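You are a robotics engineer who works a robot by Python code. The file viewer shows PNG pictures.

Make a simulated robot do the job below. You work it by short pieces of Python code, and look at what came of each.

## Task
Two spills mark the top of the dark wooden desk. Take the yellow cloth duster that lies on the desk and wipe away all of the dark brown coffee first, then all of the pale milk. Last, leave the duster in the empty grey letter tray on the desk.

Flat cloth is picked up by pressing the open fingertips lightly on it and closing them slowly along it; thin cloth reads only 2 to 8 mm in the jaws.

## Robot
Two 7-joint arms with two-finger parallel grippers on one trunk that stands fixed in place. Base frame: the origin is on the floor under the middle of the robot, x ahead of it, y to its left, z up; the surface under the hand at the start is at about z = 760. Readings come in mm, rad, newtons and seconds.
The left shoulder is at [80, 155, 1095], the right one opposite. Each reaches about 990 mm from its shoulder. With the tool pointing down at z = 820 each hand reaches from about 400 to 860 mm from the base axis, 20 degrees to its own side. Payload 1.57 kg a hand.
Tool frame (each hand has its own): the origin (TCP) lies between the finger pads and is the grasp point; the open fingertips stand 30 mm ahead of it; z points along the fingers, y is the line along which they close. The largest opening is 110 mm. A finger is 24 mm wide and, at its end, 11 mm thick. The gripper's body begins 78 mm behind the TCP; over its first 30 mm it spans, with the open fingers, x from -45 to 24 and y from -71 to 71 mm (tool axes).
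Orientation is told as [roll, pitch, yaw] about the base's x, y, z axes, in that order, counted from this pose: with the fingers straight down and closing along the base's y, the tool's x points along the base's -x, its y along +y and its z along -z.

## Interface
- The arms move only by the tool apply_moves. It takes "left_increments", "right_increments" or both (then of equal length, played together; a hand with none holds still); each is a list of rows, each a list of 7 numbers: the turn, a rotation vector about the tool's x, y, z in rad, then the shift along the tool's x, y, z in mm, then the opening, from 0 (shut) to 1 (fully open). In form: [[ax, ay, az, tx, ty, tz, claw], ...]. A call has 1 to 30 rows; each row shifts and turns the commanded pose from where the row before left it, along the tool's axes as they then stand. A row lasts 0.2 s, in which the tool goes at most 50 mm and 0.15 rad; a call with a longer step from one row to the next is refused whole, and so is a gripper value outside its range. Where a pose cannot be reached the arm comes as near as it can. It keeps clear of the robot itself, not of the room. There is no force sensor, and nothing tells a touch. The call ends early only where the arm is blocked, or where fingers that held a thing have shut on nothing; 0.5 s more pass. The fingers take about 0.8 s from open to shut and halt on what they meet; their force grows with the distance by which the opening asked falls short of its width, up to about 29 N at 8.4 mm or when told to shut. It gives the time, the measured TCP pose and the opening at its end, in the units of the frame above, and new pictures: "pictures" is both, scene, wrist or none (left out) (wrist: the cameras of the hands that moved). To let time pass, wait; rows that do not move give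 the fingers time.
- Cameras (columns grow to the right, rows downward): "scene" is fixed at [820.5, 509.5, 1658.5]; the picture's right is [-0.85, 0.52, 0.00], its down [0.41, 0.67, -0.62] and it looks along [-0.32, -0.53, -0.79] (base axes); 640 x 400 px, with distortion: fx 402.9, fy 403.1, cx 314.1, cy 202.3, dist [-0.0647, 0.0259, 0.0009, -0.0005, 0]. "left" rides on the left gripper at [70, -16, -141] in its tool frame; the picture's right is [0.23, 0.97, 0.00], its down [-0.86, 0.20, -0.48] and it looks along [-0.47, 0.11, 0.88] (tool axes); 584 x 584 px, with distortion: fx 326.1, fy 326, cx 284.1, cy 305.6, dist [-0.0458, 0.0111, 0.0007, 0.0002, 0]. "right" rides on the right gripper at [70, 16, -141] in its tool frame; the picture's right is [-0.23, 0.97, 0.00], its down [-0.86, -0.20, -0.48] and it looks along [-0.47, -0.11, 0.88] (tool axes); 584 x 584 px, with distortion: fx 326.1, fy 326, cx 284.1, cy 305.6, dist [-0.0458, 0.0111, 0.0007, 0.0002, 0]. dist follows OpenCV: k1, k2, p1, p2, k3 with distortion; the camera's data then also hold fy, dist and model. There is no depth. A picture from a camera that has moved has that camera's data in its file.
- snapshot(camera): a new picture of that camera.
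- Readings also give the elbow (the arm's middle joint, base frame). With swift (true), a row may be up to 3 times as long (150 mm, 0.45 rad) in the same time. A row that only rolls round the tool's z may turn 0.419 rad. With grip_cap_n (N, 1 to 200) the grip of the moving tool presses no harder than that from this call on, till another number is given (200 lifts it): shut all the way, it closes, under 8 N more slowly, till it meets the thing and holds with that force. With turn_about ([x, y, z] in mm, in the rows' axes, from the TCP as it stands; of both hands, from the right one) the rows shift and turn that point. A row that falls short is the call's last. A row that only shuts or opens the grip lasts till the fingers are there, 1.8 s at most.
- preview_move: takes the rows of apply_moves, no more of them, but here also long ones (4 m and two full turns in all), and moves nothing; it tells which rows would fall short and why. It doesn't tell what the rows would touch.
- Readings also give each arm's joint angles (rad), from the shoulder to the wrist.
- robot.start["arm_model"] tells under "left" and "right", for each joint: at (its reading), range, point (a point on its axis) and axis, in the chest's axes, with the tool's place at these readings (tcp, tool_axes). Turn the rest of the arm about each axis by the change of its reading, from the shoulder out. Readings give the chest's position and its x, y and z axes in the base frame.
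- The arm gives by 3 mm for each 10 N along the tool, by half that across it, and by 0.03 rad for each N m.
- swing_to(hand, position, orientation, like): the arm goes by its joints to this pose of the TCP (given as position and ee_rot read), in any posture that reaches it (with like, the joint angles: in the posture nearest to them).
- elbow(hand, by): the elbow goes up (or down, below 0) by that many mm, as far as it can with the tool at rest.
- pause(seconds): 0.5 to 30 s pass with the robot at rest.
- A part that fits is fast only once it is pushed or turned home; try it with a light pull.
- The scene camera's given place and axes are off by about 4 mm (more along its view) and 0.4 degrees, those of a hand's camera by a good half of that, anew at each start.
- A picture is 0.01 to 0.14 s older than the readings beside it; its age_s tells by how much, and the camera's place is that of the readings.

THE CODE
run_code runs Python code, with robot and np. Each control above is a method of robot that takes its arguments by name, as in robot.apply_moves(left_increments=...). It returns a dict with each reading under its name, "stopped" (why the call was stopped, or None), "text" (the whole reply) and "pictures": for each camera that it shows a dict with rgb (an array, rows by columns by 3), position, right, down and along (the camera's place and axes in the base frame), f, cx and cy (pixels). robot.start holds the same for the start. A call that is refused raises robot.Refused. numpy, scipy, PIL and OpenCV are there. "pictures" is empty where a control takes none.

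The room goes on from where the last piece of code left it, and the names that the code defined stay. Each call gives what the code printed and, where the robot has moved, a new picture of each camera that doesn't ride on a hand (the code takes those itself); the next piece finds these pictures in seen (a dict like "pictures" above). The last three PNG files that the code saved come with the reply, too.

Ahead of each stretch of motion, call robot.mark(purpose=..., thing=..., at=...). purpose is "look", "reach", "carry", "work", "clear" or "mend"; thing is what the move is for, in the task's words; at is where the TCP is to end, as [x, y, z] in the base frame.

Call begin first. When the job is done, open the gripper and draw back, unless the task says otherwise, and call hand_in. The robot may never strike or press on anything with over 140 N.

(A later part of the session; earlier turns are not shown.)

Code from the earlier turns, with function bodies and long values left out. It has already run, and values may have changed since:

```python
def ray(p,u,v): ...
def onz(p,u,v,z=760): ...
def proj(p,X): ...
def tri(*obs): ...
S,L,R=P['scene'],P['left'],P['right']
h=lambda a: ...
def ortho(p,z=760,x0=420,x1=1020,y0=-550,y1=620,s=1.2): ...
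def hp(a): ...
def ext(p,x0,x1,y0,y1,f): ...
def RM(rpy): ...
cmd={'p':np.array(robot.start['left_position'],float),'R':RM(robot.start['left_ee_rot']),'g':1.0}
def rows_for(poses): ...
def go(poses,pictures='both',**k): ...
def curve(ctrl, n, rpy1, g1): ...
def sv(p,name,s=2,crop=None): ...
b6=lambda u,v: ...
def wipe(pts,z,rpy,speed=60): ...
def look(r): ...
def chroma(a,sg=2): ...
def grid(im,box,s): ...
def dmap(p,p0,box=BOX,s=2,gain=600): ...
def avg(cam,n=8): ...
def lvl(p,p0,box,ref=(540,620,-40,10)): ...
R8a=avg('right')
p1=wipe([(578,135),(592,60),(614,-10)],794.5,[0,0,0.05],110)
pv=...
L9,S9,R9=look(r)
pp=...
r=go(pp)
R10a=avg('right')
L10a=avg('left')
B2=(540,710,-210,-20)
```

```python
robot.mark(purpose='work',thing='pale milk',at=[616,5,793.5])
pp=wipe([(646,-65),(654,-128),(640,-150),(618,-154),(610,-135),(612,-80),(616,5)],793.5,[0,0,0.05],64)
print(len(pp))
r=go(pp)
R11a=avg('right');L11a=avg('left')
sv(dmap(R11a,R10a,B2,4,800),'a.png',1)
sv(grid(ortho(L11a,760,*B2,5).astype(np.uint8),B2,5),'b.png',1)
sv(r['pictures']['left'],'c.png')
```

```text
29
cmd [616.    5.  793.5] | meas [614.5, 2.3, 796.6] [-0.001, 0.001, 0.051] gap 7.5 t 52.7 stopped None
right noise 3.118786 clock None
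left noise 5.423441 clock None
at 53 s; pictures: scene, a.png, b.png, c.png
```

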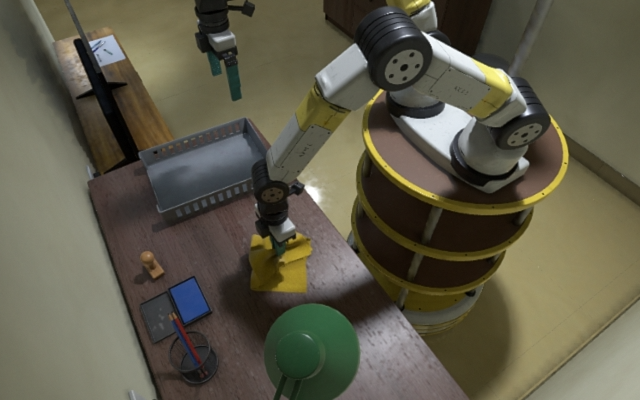

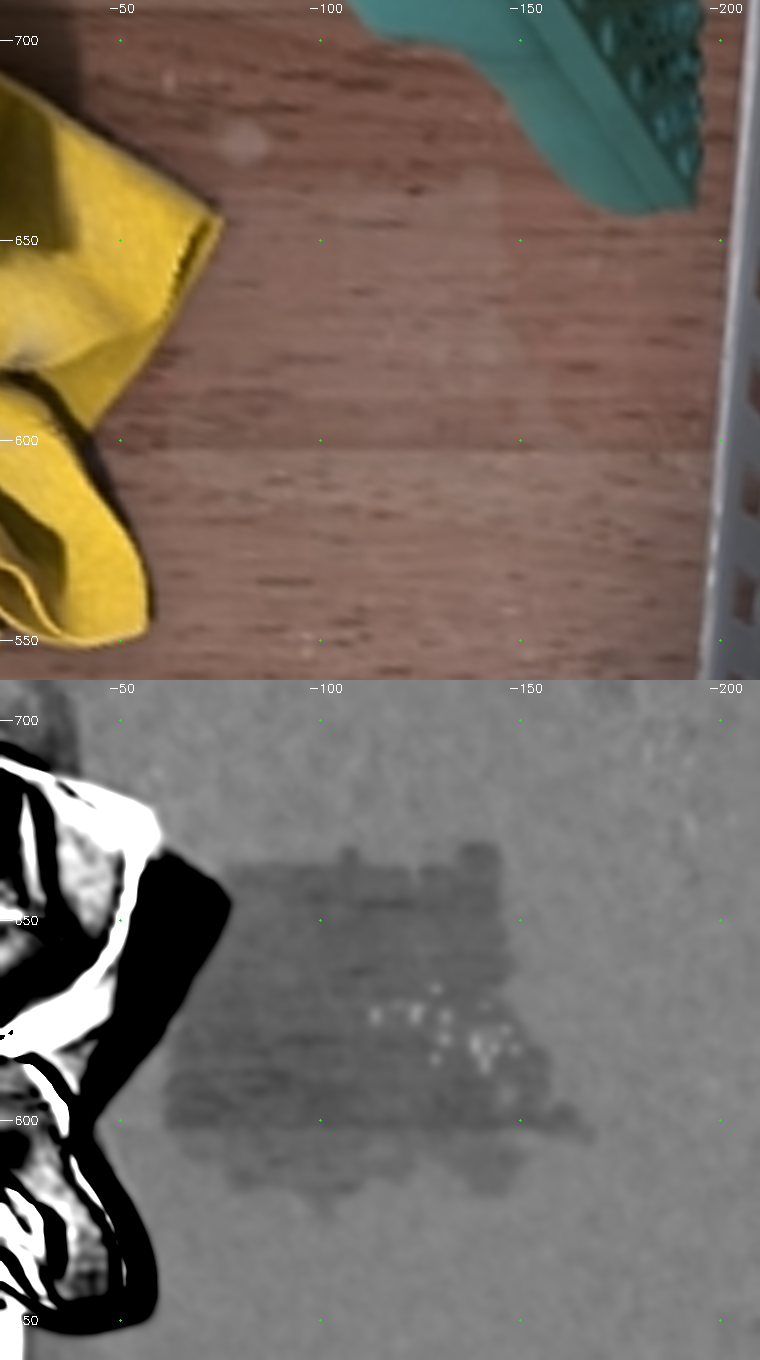

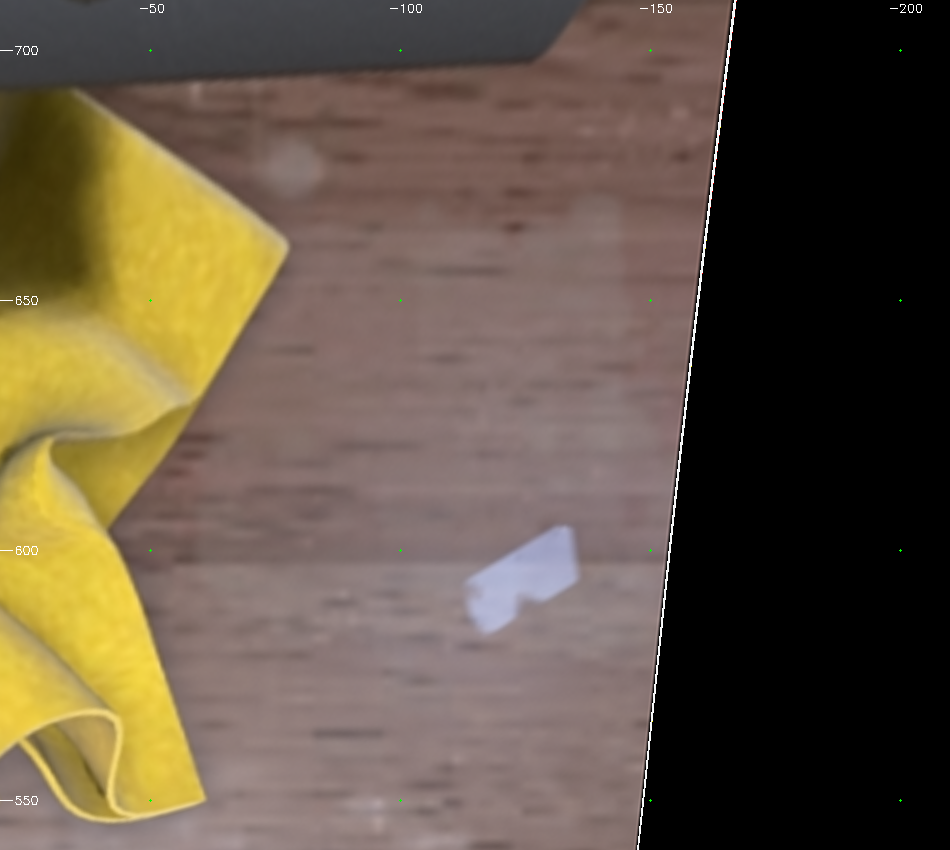

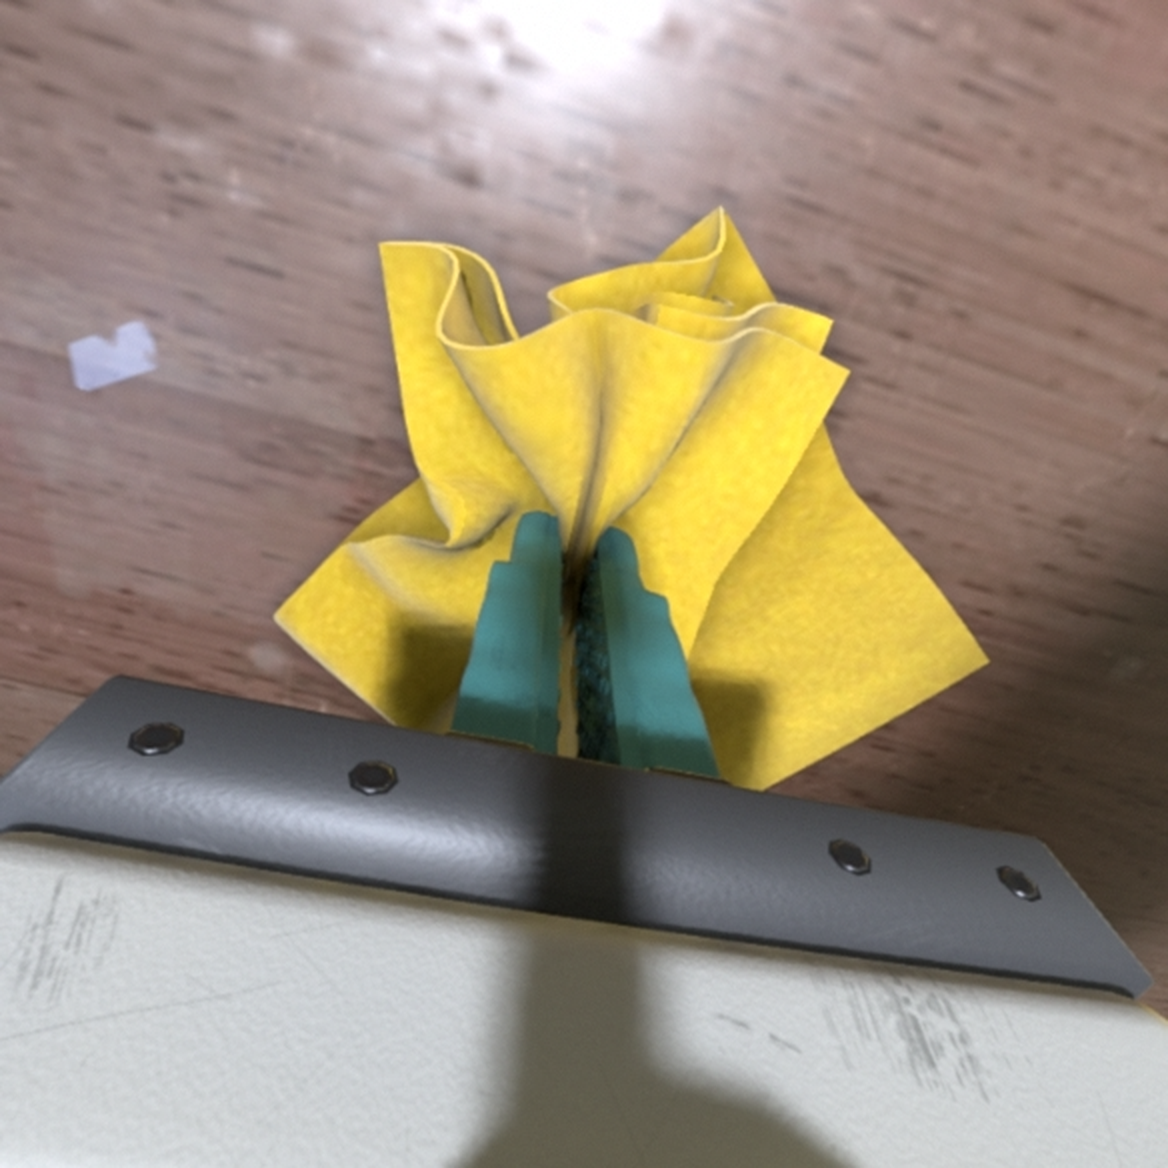

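```python
print('TV foot',tri((S,h(252),h(168)),(R,h(176),h(570))), 'stand edge',onz(R,h(150),h(520),450),onz(S,h(300),h(200),450))
cmdR={'p':np.array(robot.start['right_position'],float),'R':RM(robot.start['right_ee_rot']),'g':1.0}
def with_cmd(c,f):
    old=dict(cmd);cmd.update(c)
    try: return f()
    finally: cmd.update(old)
for tgt,ry in [((480,-480,1092),-0.3),((440,-520,1092),-0.35),((400,-560,1092),-0.45)]:
    lr=rows_for([((625,-40,1080),[0,0,-0.05],0),((660,-345,1080),[0,0,-0.25],0),((660,-345,805),[0,0,-0.25],0)])
    rr=with_cmd(cmdR,lambda:rows_for([(tgt,[0,0,ry],1)]*3))
    print(tgt,robot.preview_move(left_increments=lr,right_increments=rr)['text'])
```

```text
TV foot (array([ 694. , -627.6,  886. ]), [98.3, 98.3]) stand edge [ 658.053 -886.136  450.   ] [  674.529 -1248.999   450.   ]
(480, -480, 1092) left hand would fall short: row 2, 3 (row 2: the arm is stretched; short by 76.0 mm and 0.052 rad; no clear posture reaches the last pose from here; it does with the tool turned by [-0.122, -0.506, 0.0] rad about the base axes)
(440, -520, 1092) left hand would fall short: row 2, 3 (row 2: the arm is stretched; short by 76.0 mm and 0.052 rad; no clear posture reaches the last pose from here; it does with the tool turned by [-0.122, -0.506, 0.0] rad about the base axes)
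(400, -560, 1092) left hand would fall short: row 2, 3 (row 2: the arm is stretched; short by 76.0 mm and 0.052 rad; no clear posture reaches the last pose from here; it does with the tool turned by [-0.122, -0.506, 0.0] rad about the base axes)
at 53 s; pictures: scene
```

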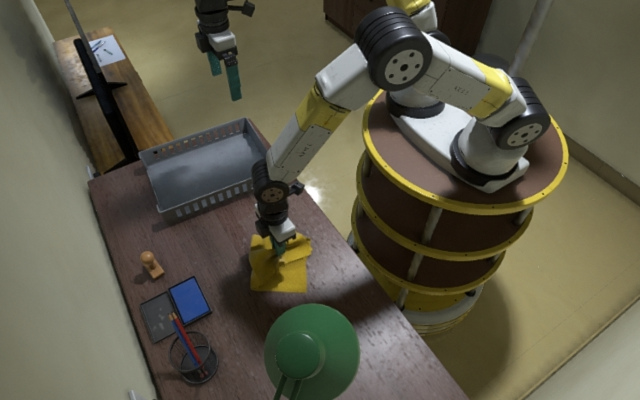

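```python
for tgt,ry in [((480,-480,1092),-0.3),((430,-520,1092),-0.35)]:
  for (x,y) in [(620,-345),(645,-350)]:
    for t in (0.25,0.35,0.45,0.55):
        rpy=[-t*0.45,-t*0.89,-0.25]
        lr=rows_for([((620,-40,1060),[0,0,-0.05],0),((x,y,1060),rpy,0),((x,y,900),rpy,0),((x,y,805),rpy,0)])
        rr=with_cmd(cmdR,lambda:rows_for([(tgt,[0,0,ry],1)]*4))
        print(tgt,x,y,t,robot.preview_move(left_increments=lr,right_increments=rr)['text'][:130])
```

```text
(480, -480, 1092) 620 -345 0.25 every row is in reach
(480, -480, 1092) 620 -345 0.35 every row is in reach
(480, -480, 1092) 620 -345 0.45 every row is in reach
(480, -480, 1092) 620 -345 0.55 every row is in reach
(480, -480, 1092) 645 -350 0.25 every row is in reach
(480, -480, 1092) 645 -350 0.35 every row is in reach
(480, -480, 1092) 645 -350 0.45 every row is in reach
(480, -480, 1092) 645 -350 0.55 every row is in reach
(430, -520, 1092) 620 -345 0.25 every row is in reach
(430, -520, 1092) 620 -345 0.35 every row is in reach
(430, -520, 1092) 620 -345 0.45 every row is in reach
(430, -520, 1092) 620 -345 0.55 every row is in reach
(430, -520, 1092) 645 -350 0.25 every row is in reach
(430, -520, 1092) 645 -350 0.35 every row is in reach
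(430, -520, 1092) 645 -350 0.45 every row is in reach
(430, -520, 1092) 645 -350 0.55 every row is in reach
at 53 s; pictures: scene
```

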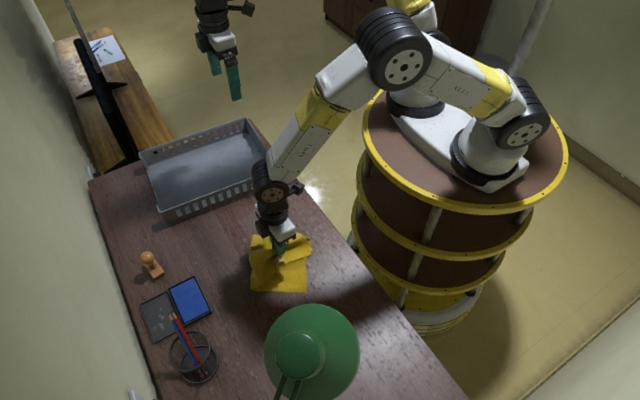

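```python
n=12
lp=curve([(617,5,960),(620,-20,1045),(626,-110,1050)],n,[-0.06,-0.12,-0.1],0)
rp=with_cmd(cmdR,lambda:curve([(525,-420,1092),(445,-510,1092)],n,[0,0,-0.35],1))
rr=with_cmd(cmdR,lambda:rows_for(rp))
print(max(np.linalg.norm(q[3:6]) for q in rows_for(lp)))
pv=robot.preview_move(left_increments=rows_for(lp),right_increments=rr)['text'];print(pv)
assert 'every row' in pv
robot.mark(purpose='carry',thing='yellow cloth duster',at=[650,-350,810])
r=go(lp,right_increments=rr)
cmdR.update(p=rp[-1][0],R=RM(rp[-1][1]))
S12,L12,R12=[r['pictures'][k] for k in ('scene','left','right')]
sv(S12,'a.png',3,(100,20,460,380));sv(L12,'b.png');sv(R12,'c.png')
```

```text
40.42997970264328
every row is in reach
cmd [ 626. -110. 1050.] | meas [623.6, -109.1, 1050.9] [-0.06, -0.118, -0.102] gap 7.4 t 56.2 stopped None
at 56 s; pictures: scene, a.png, b.png, c.png
```

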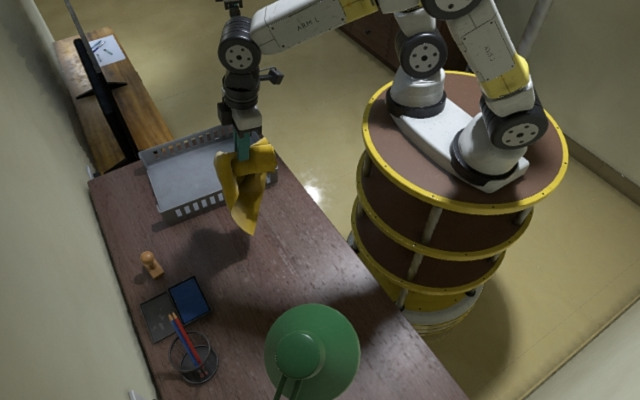

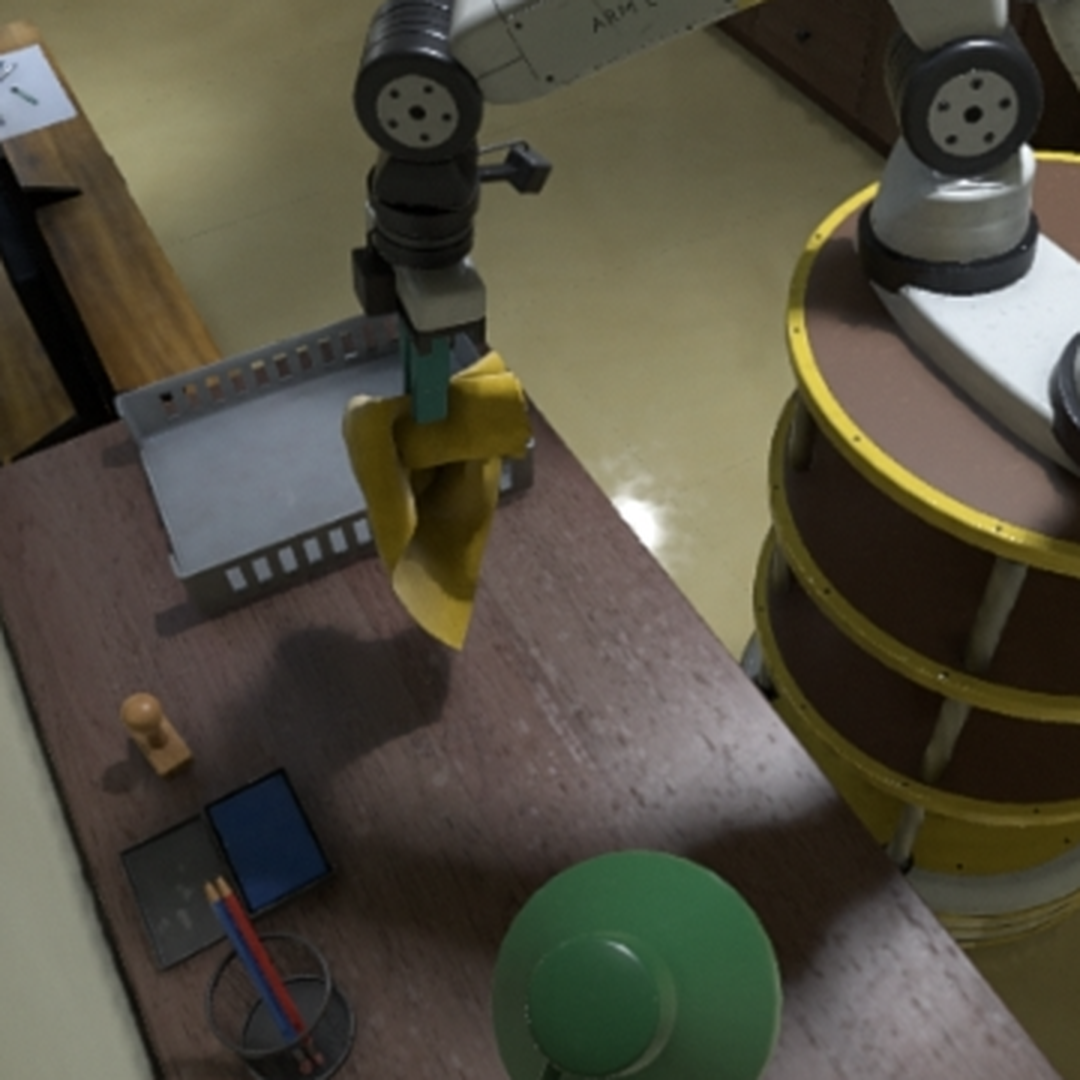

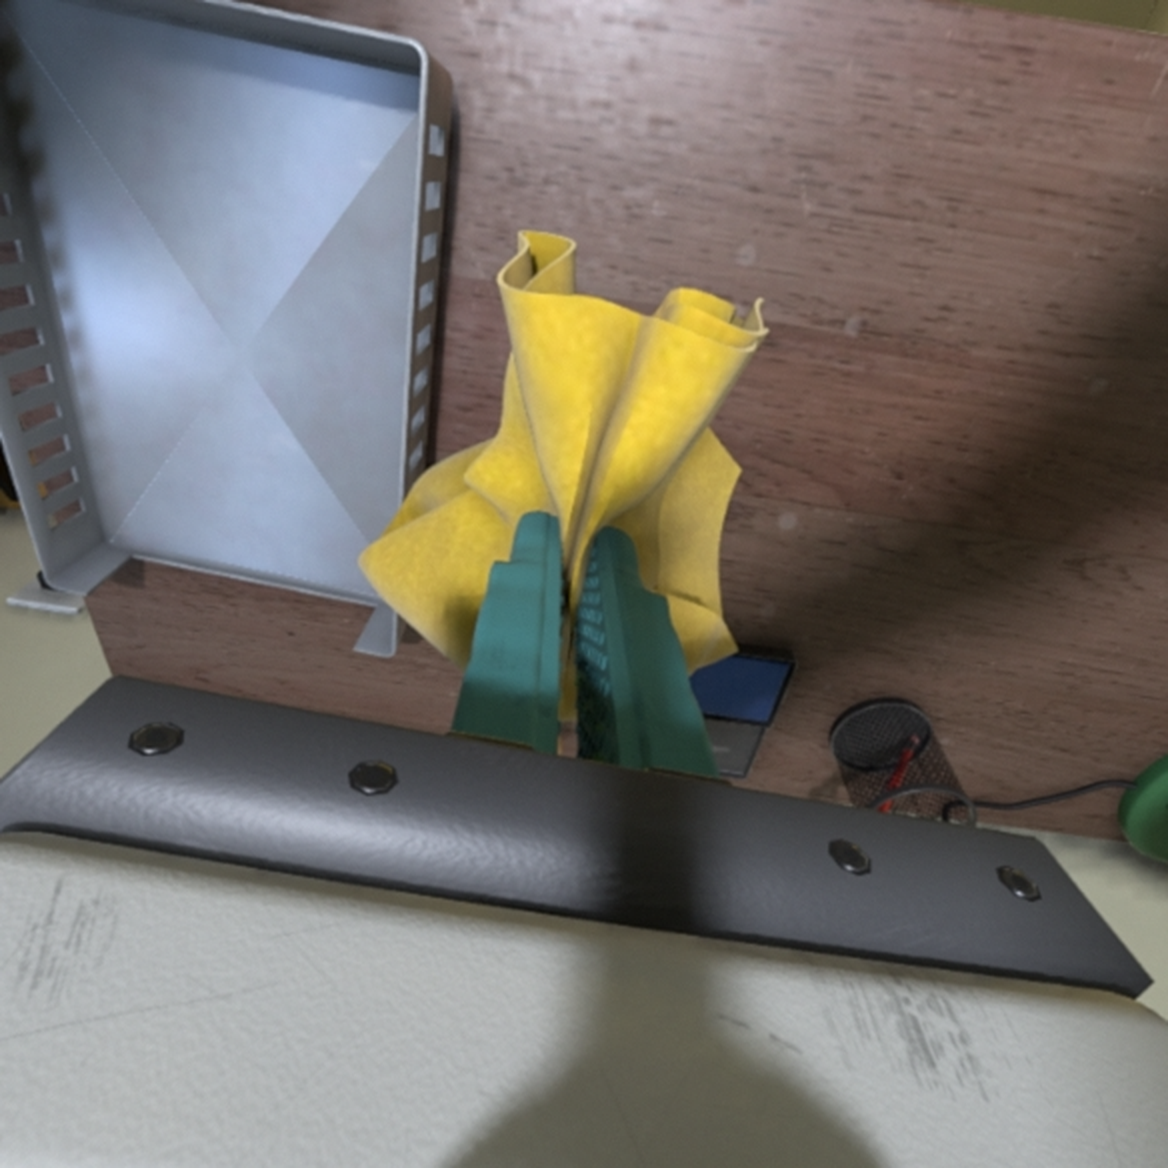

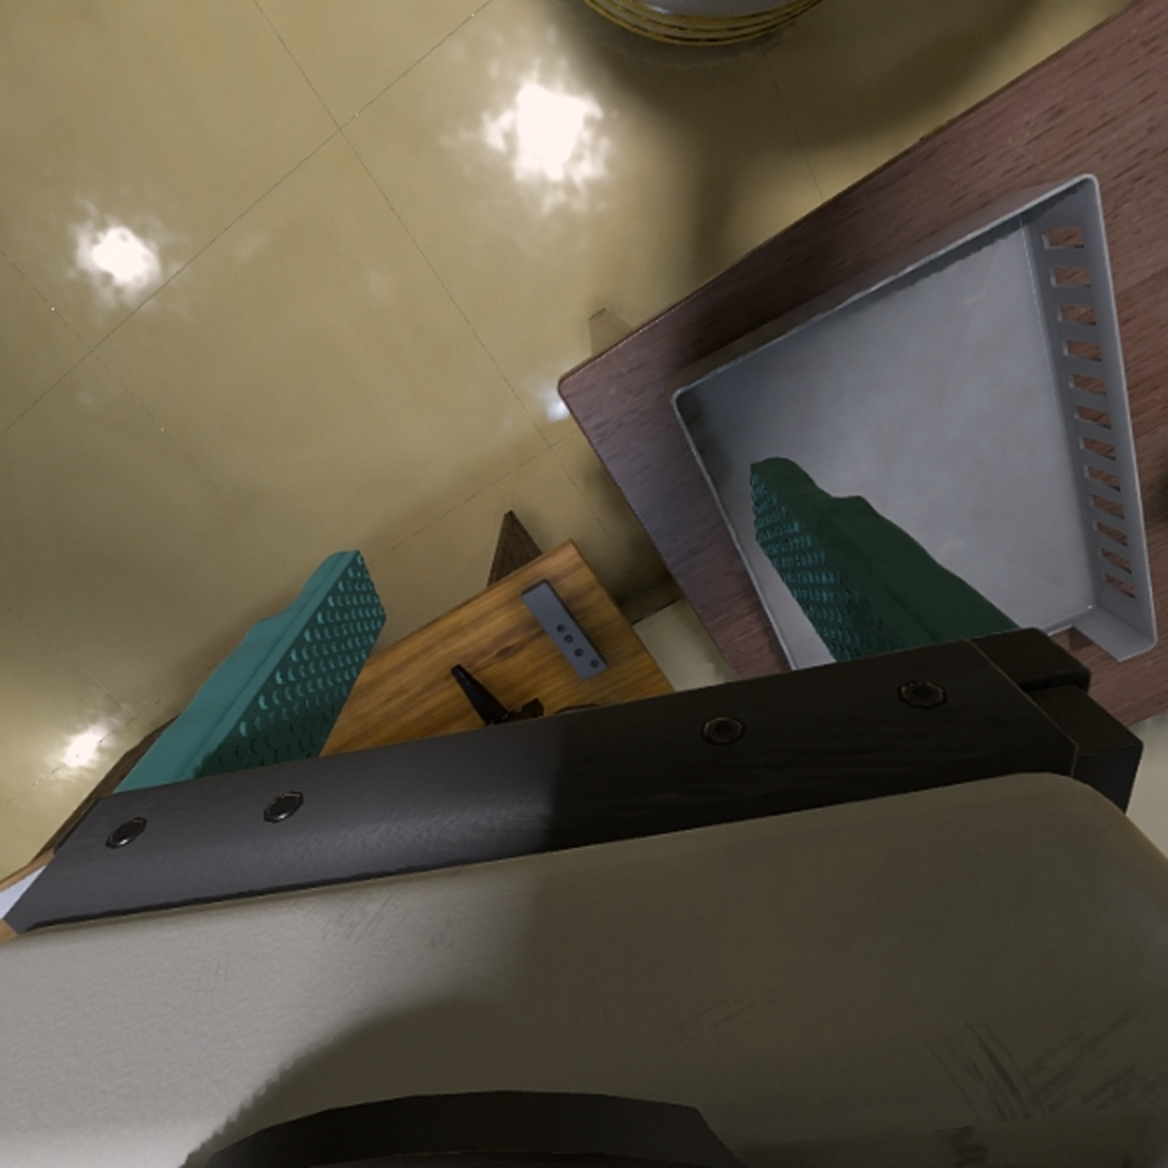

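```python
print('tip',tri((S12,100+461/3,20+650/3),(L12,h(741),h(471))))
print('tip2',tri((S12,100+393/3,20+585/3),(L12,h(737),h(650))))
print('rim',tri((R12,h(1093),h(175)),(L12,h(421),h(42)),(R,h(724),h(226))))
print('centre',onz(L12,h(240),h(357),763))
sv(dmap(avg('scene'),S,(450,740,-200,430),2,600),'a.png',1)
B3=(450,740,-200,260);sv(grid(ortho(L12,760,*B3,3),B3,3),'b.png',1)
```

```text
tip (array([664.9, -25.7, 835.4]), [0.1, 0.1])
tip2 (array([704.3, -30.9, 947.3]), [1.4, 1.4])
rim (array([ 498.7, -207.8,  825.1]), [1.0, 1.3, 1.4])
centre [ 663.696 -346.368  763.   ]
scene noise 0.7025101 clock None
at 58 s; pictures: a.png, b.png
```

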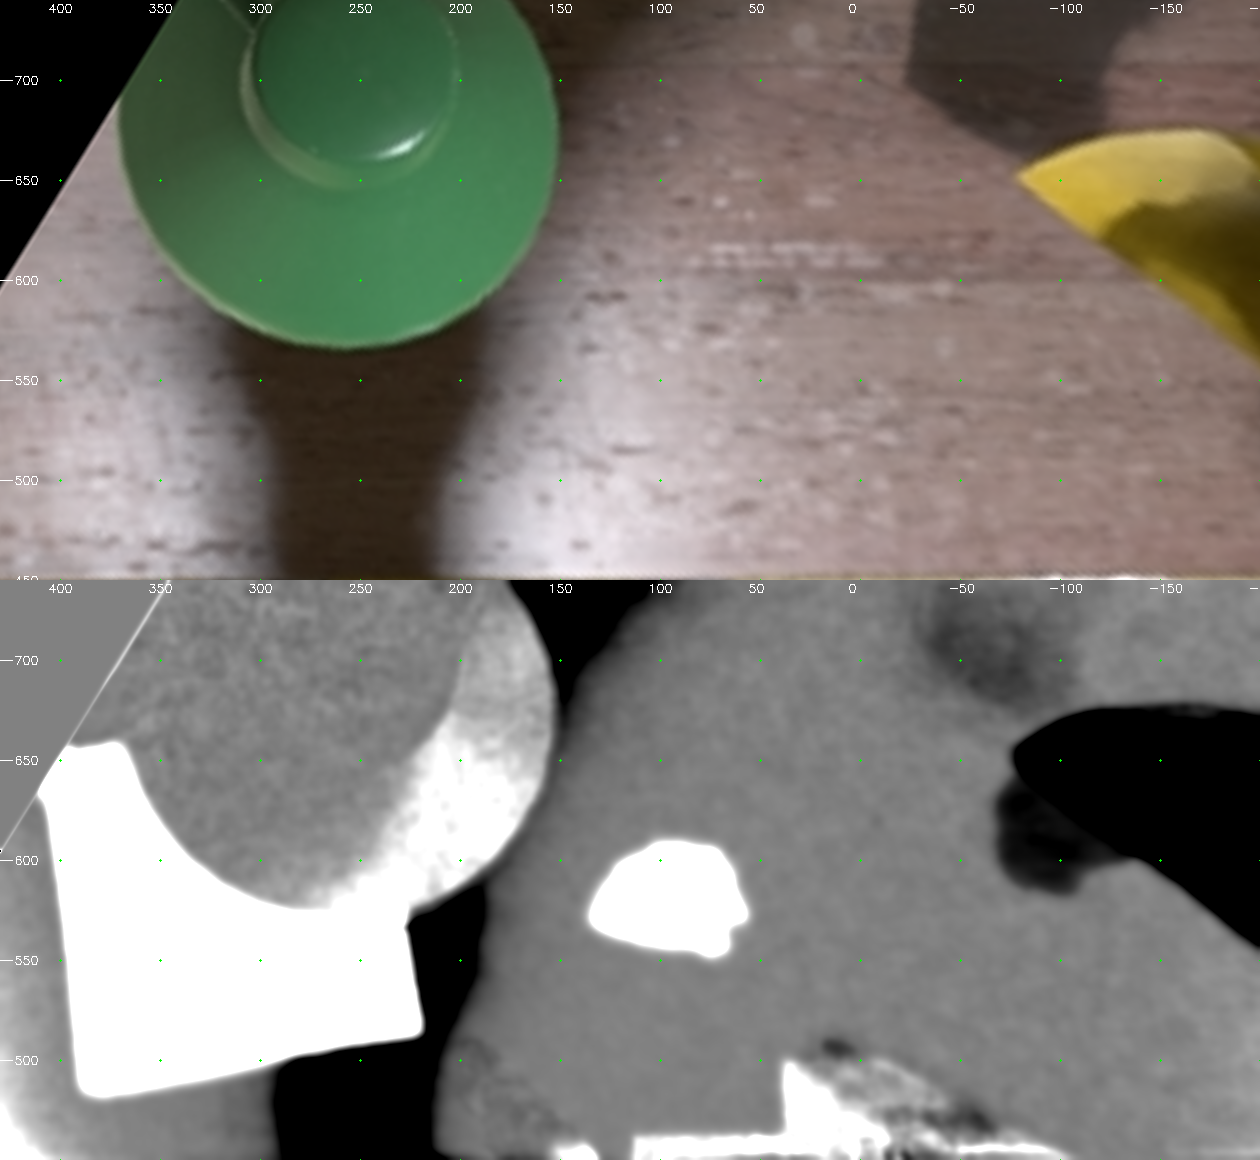

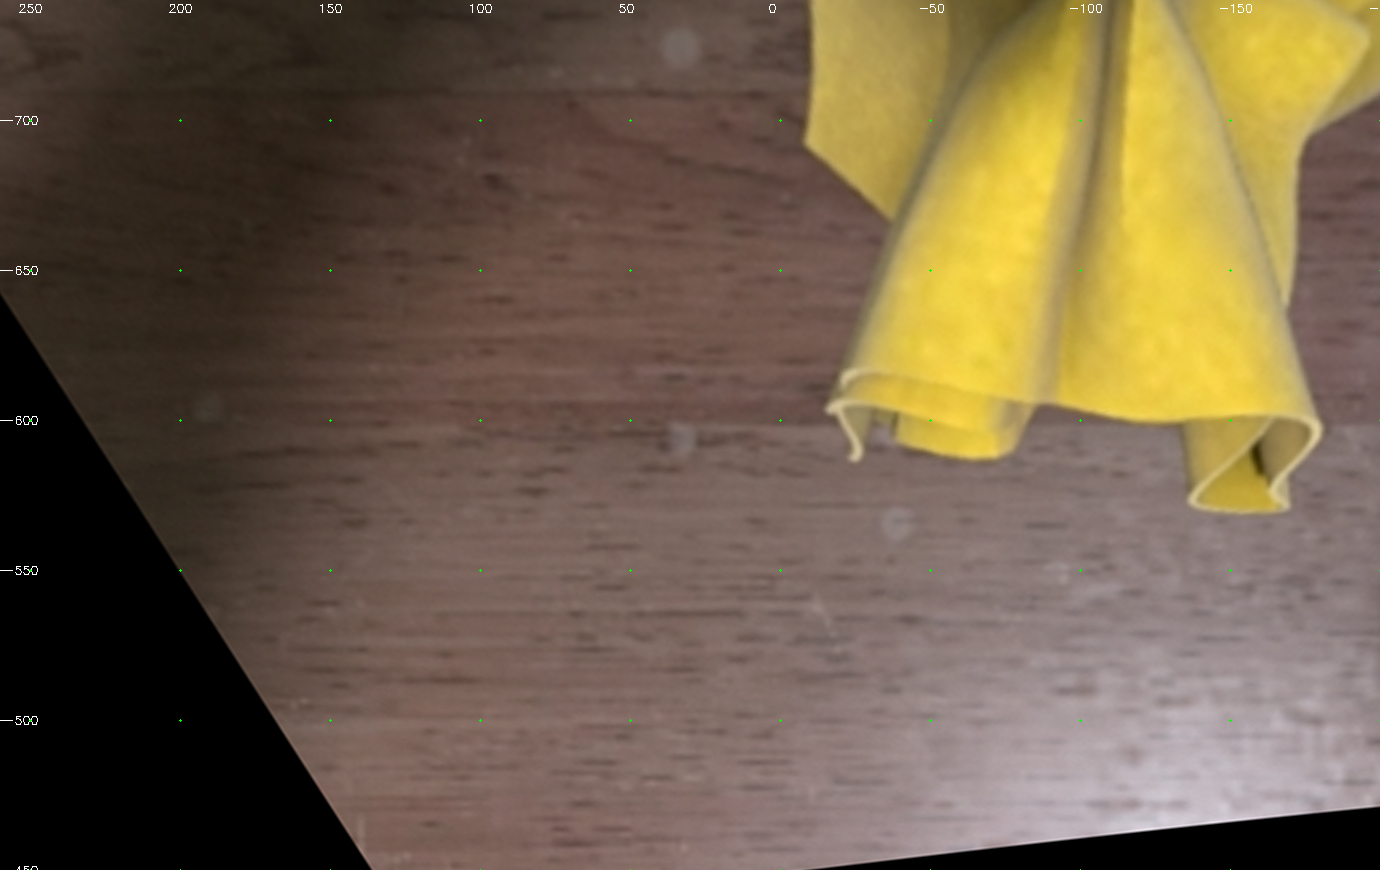

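```python
rpyT=[0,-0.3,-0.7]
n=22
lp=curve([(626,-230,1100),(630,-390,1110),(630,-362,1060),(628,-352,815)],n,rpyT,0)
r0=np.array([-0.06,-0.12,-0.1])
lp=[(q,r0+(np.array(rpyT)-r0)*(0.5-0.5*np.cos(np.pi*min(1,(i+1)/12))),0) for i,(q,_,_) in enumerate(lp)]
for q in lp: print(q[0].round(),q[1])
pv=robot.preview_move(left_increments=rows_for(lp))['text'];print(pv)
assert 'every row' in pv
robot.mark(purpose='carry',thing='yellow cloth duster',at=[628,-352,815])
r=go(lp)
S13,L13=[r['pictures'][k] for k in ('scene','left')];R13=robot.snapshot(camera='right')['pictures']['right']
sv(S13,'a.png',5,(110,60,330,260));sv(L13,'b.png');sv(R13,'c.png',3,(290,60,584,380))
```

```text
[ 626. -112. 1051.] [-0.059 -0.123 -0.11 ]
[ 626. -119. 1054.] [-0.056 -0.132 -0.14 ]
[ 626. -131. 1058.] [-0.051 -0.146 -0.188]
[ 626. -146. 1063.] [-0.045 -0.165 -0.25 ]
[ 626. -166. 1069.] [-0.038 -0.187 -0.322]
[ 626. -190. 1076.] [-0.03 -0.21 -0.4 ]
[ 627. -218. 1081.] [-0.022 -0.233 -0.478]
[ 627. -248. 1085.] [-0.015 -0.255 -0.55 ]
[ 628. -281. 1085.] [-0.009 -0.274 -0.612]
[ 628. -314. 1078.] [-0.004 -0.288 -0.66 ]
[ 629. -341. 1056.] [-0.001 -0.297 -0.69 ]
[ 629. -354. 1024.] [ 0.  -0.3 -0.7]
[ 629. -358.  990.] [ 0.  -0.3 -0.7]
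[ 629. -358.  958.] [ 0.  -0.3 -0.7]
[ 629. -357.  927.] [ 0.  -0.3 -0.7]
[ 629. -356.  899.] [ 0.  -0.3 -0.7]
[ 628. -355.  875.] [ 0.  -0.3 -0.7]
[ 628. -354.  854.] [ 0.  -0.3 -0.7]
[ 628. -353.  837.] [ 0.  -0.3 -0.7]
[ 628. -352.  825.] [ 0.  -0.3 -0.7]
[ 628. -352.  817.] [ 0.  -0.3 -0.7]
[ 628. -352.  815.] [ 0.  -0.3 -0.7]
every row is in reach
cmd [ 628. -352.  815.] | meas [626.0, -352.0, 816.9] [0.0, -0.301, -0.697] gap 7.2 t 62.2 stopped None
at 62 s; pictures: scene, a.png, b.png, c.png
```

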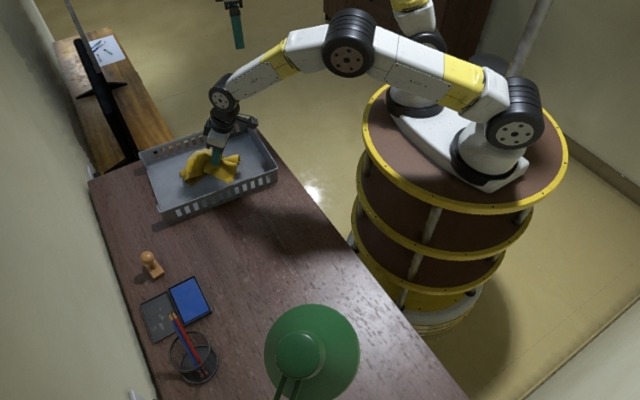

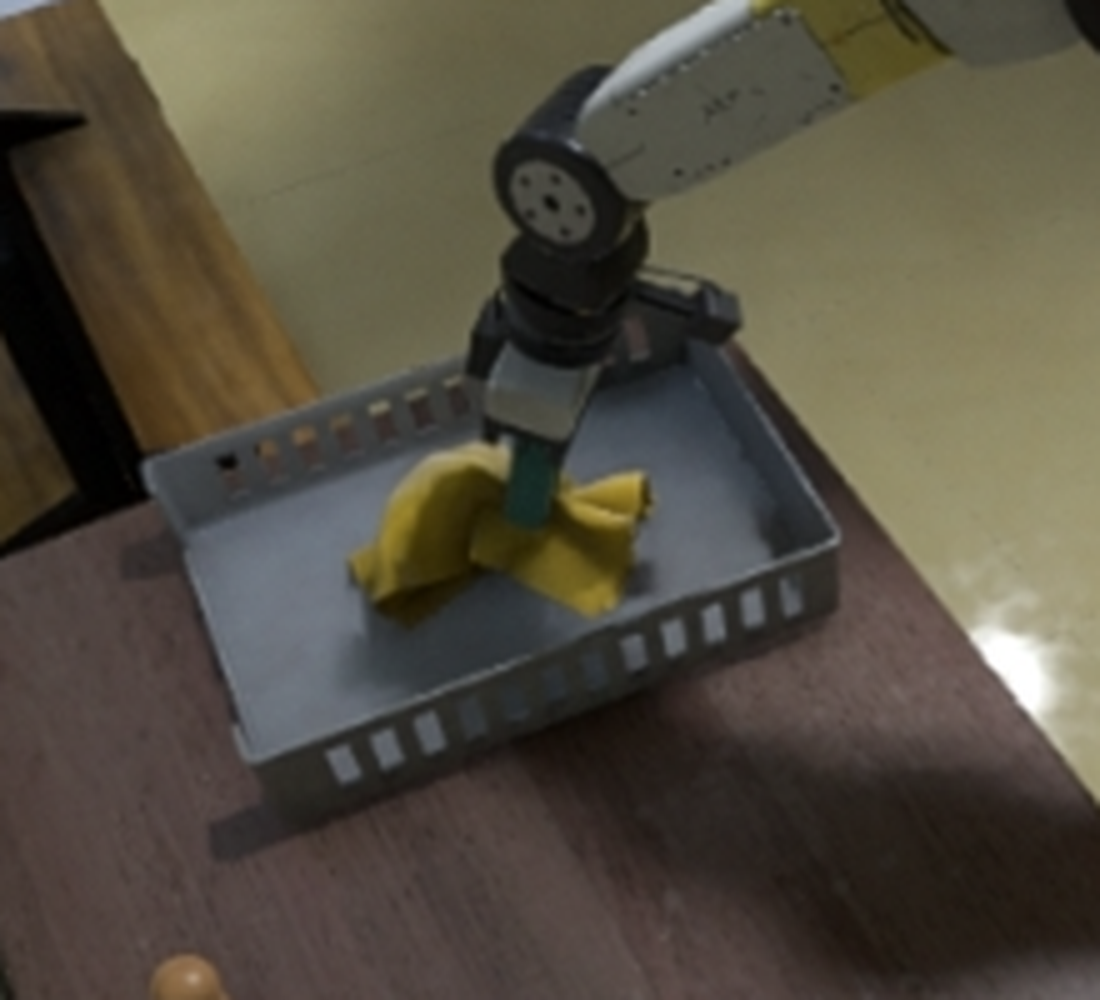

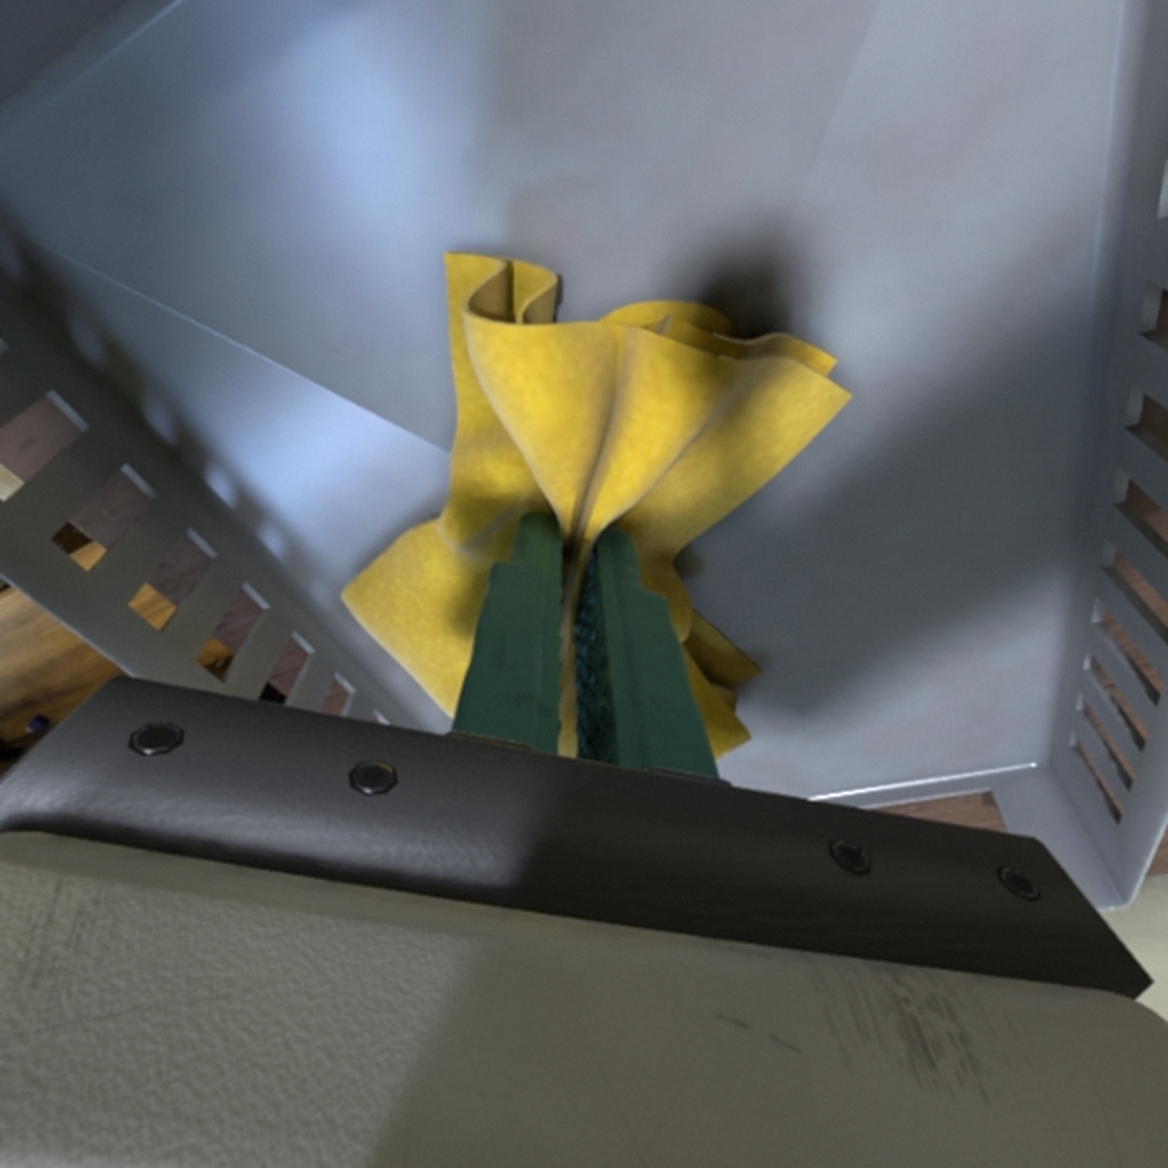

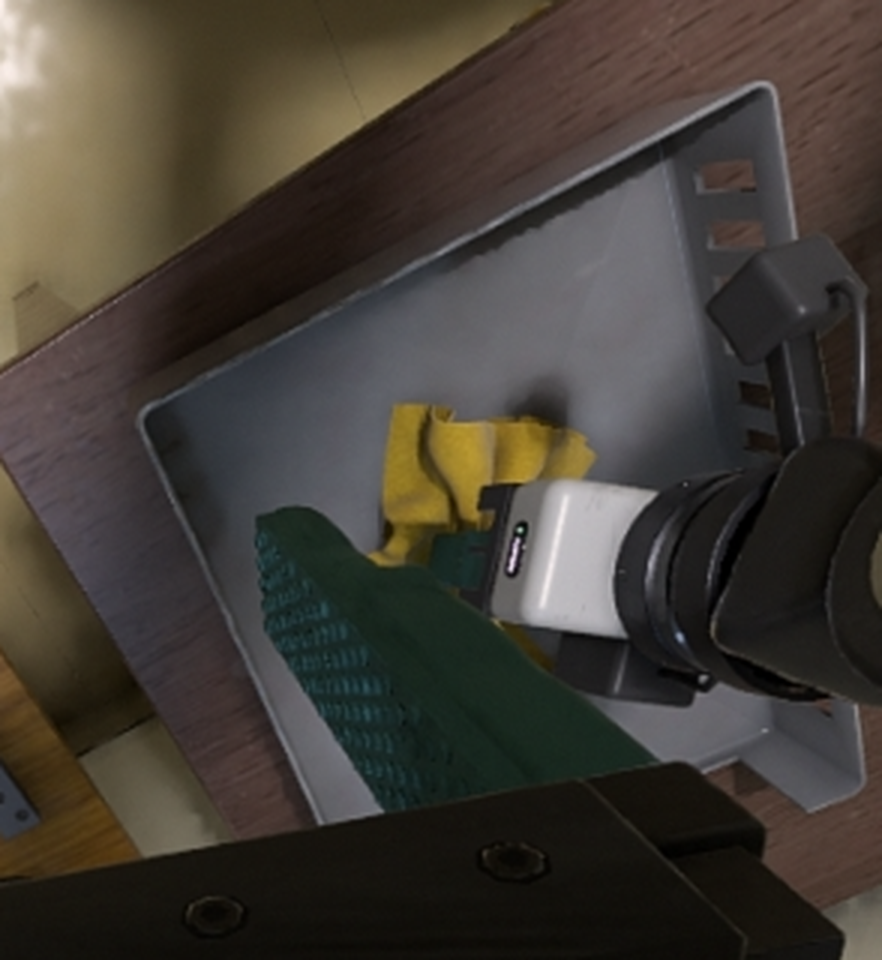

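```python
op=[((628,-352,815),rpyT,g) for g in (0.2,0.4,0.55)]
lp=op+with_cmd({'g':0.55},lambda:curve([(605,-333,930),(590,-300,1020),(575,-190,1050)],11,[0,-0.08,-0.4],1.0))
pv=robot.preview_move(left_increments=rows_for(lp))['text'];print(pv,max(np.linalg.norm(q[3:6]) for q in rows_for(lp)))
assert 'every row' in pv
robot.mark(purpose='clear',thing='yellow cloth duster',at=[575,-190,1050])
r=go(lp)
S14=avg('scene');L14=robot.snapshot(camera='left')['pictures']['left']
sv(np.hstack([S['rgb'][90:,70:430],S14['rgb'][90:,70:430].astype(np.uint8)]),'a.png',2);sv(L14,'b.png')
sv(dmap(S14,S,(450,740,-220,430),2,600),'c.png',1)
```

```text
every row is in reach 43.970654754504544
cmd [ 575. -190. 1050.] | meas [572.9, -186.7, 1050.7] [0.001, -0.079, -0.4] gap 109.2 t 70.9 stopped None
scene noise 0.7024683 clock None
at 71 s; pictures: scene, a.png, b.png, c.png
```

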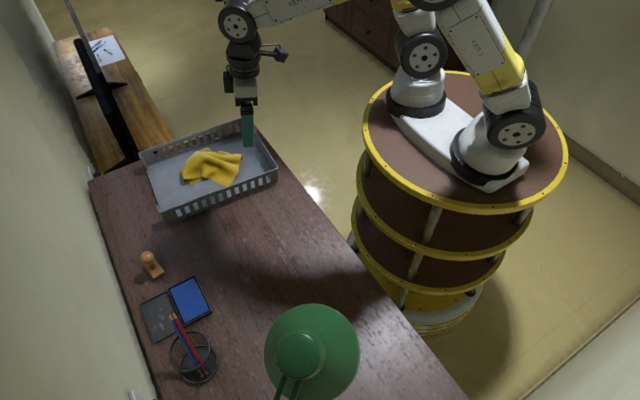

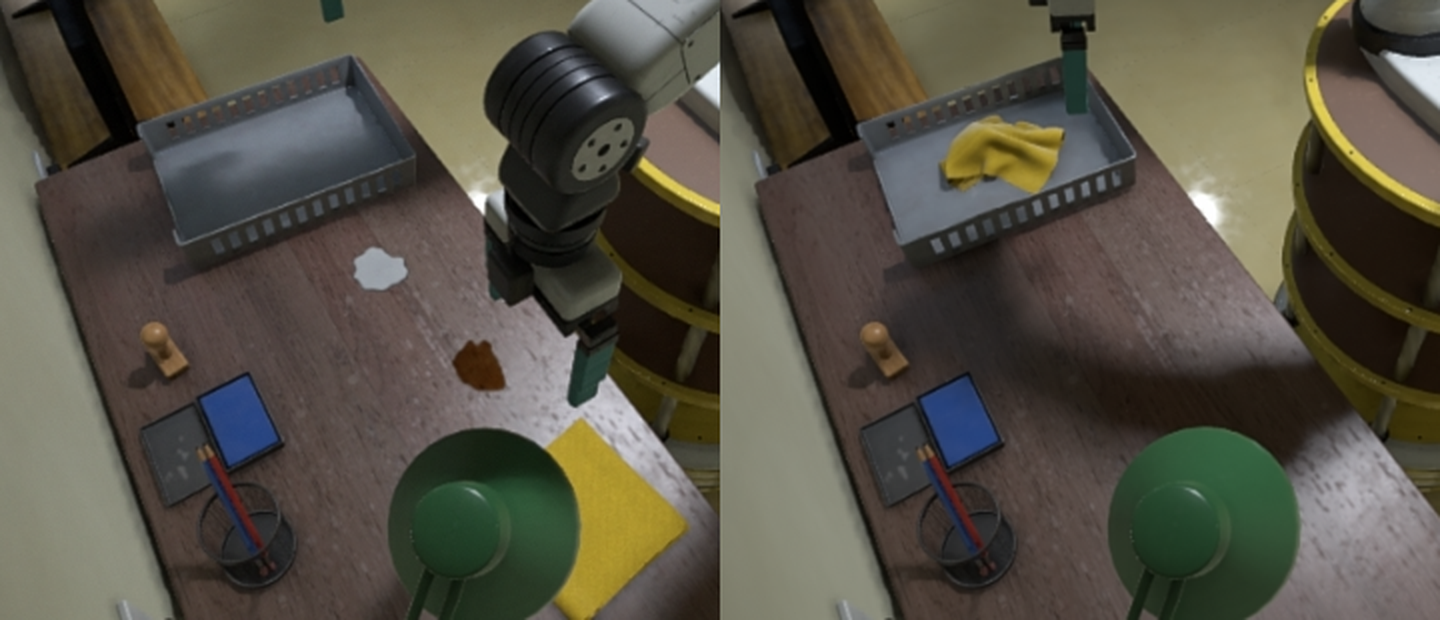

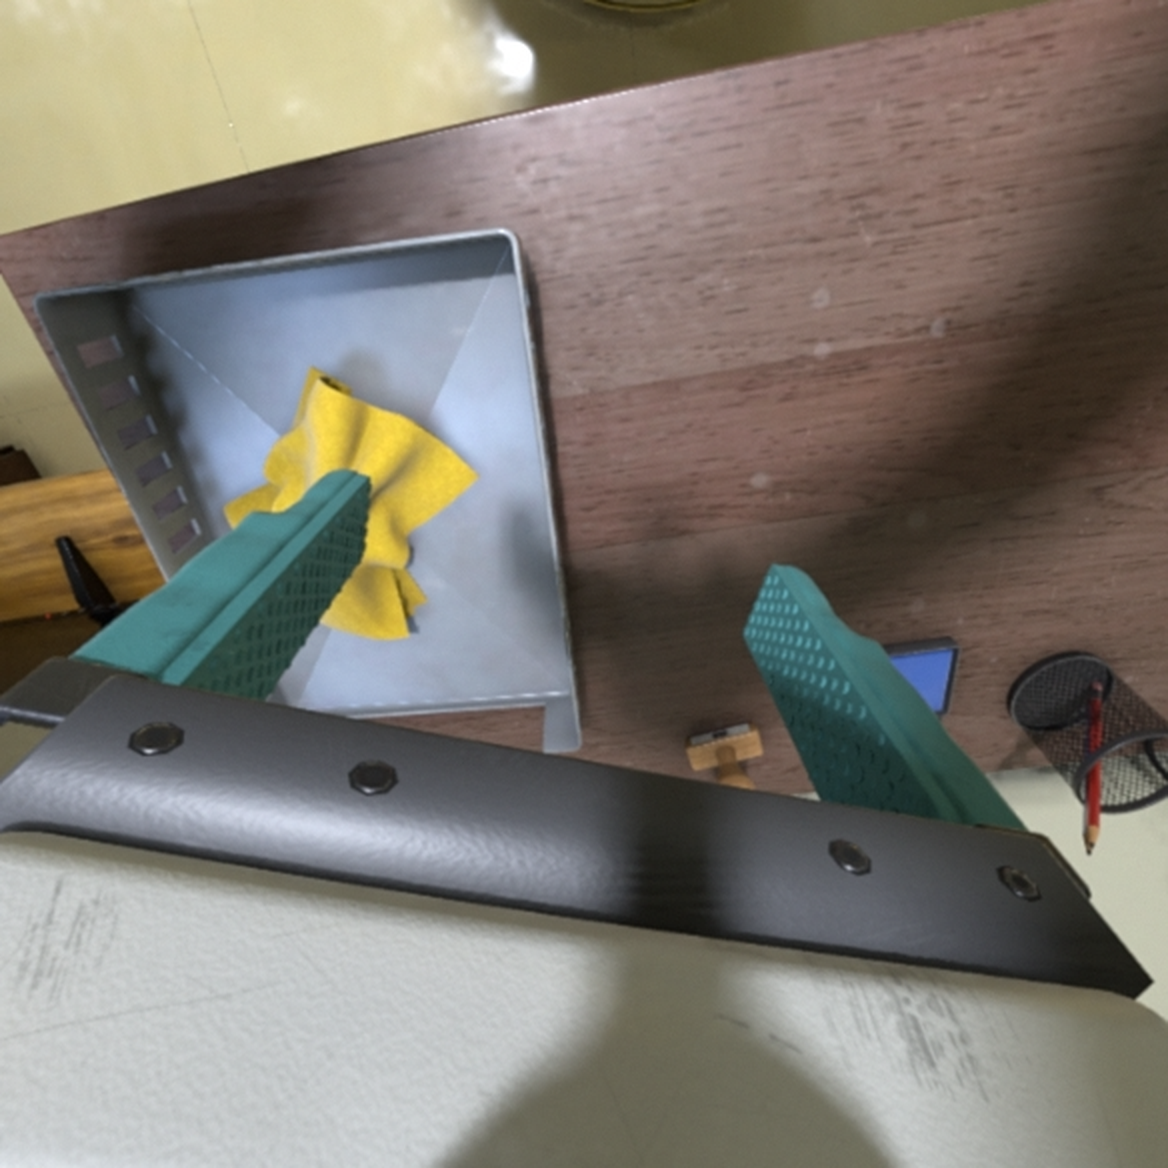

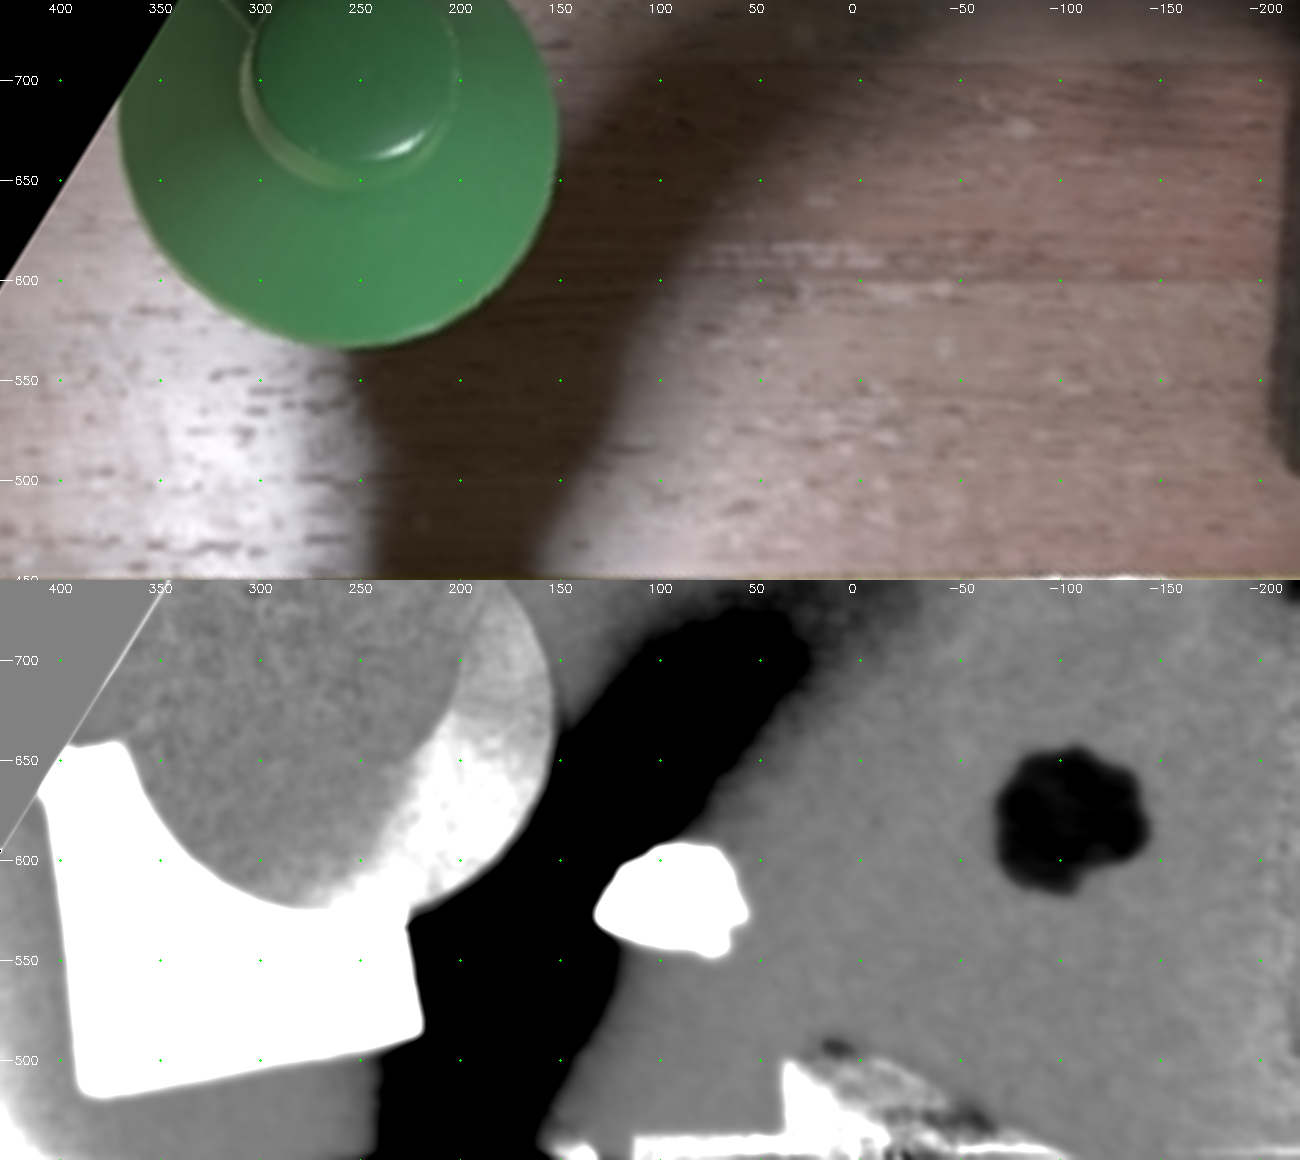

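Request:
hand_in()

```text
Handed in.
```

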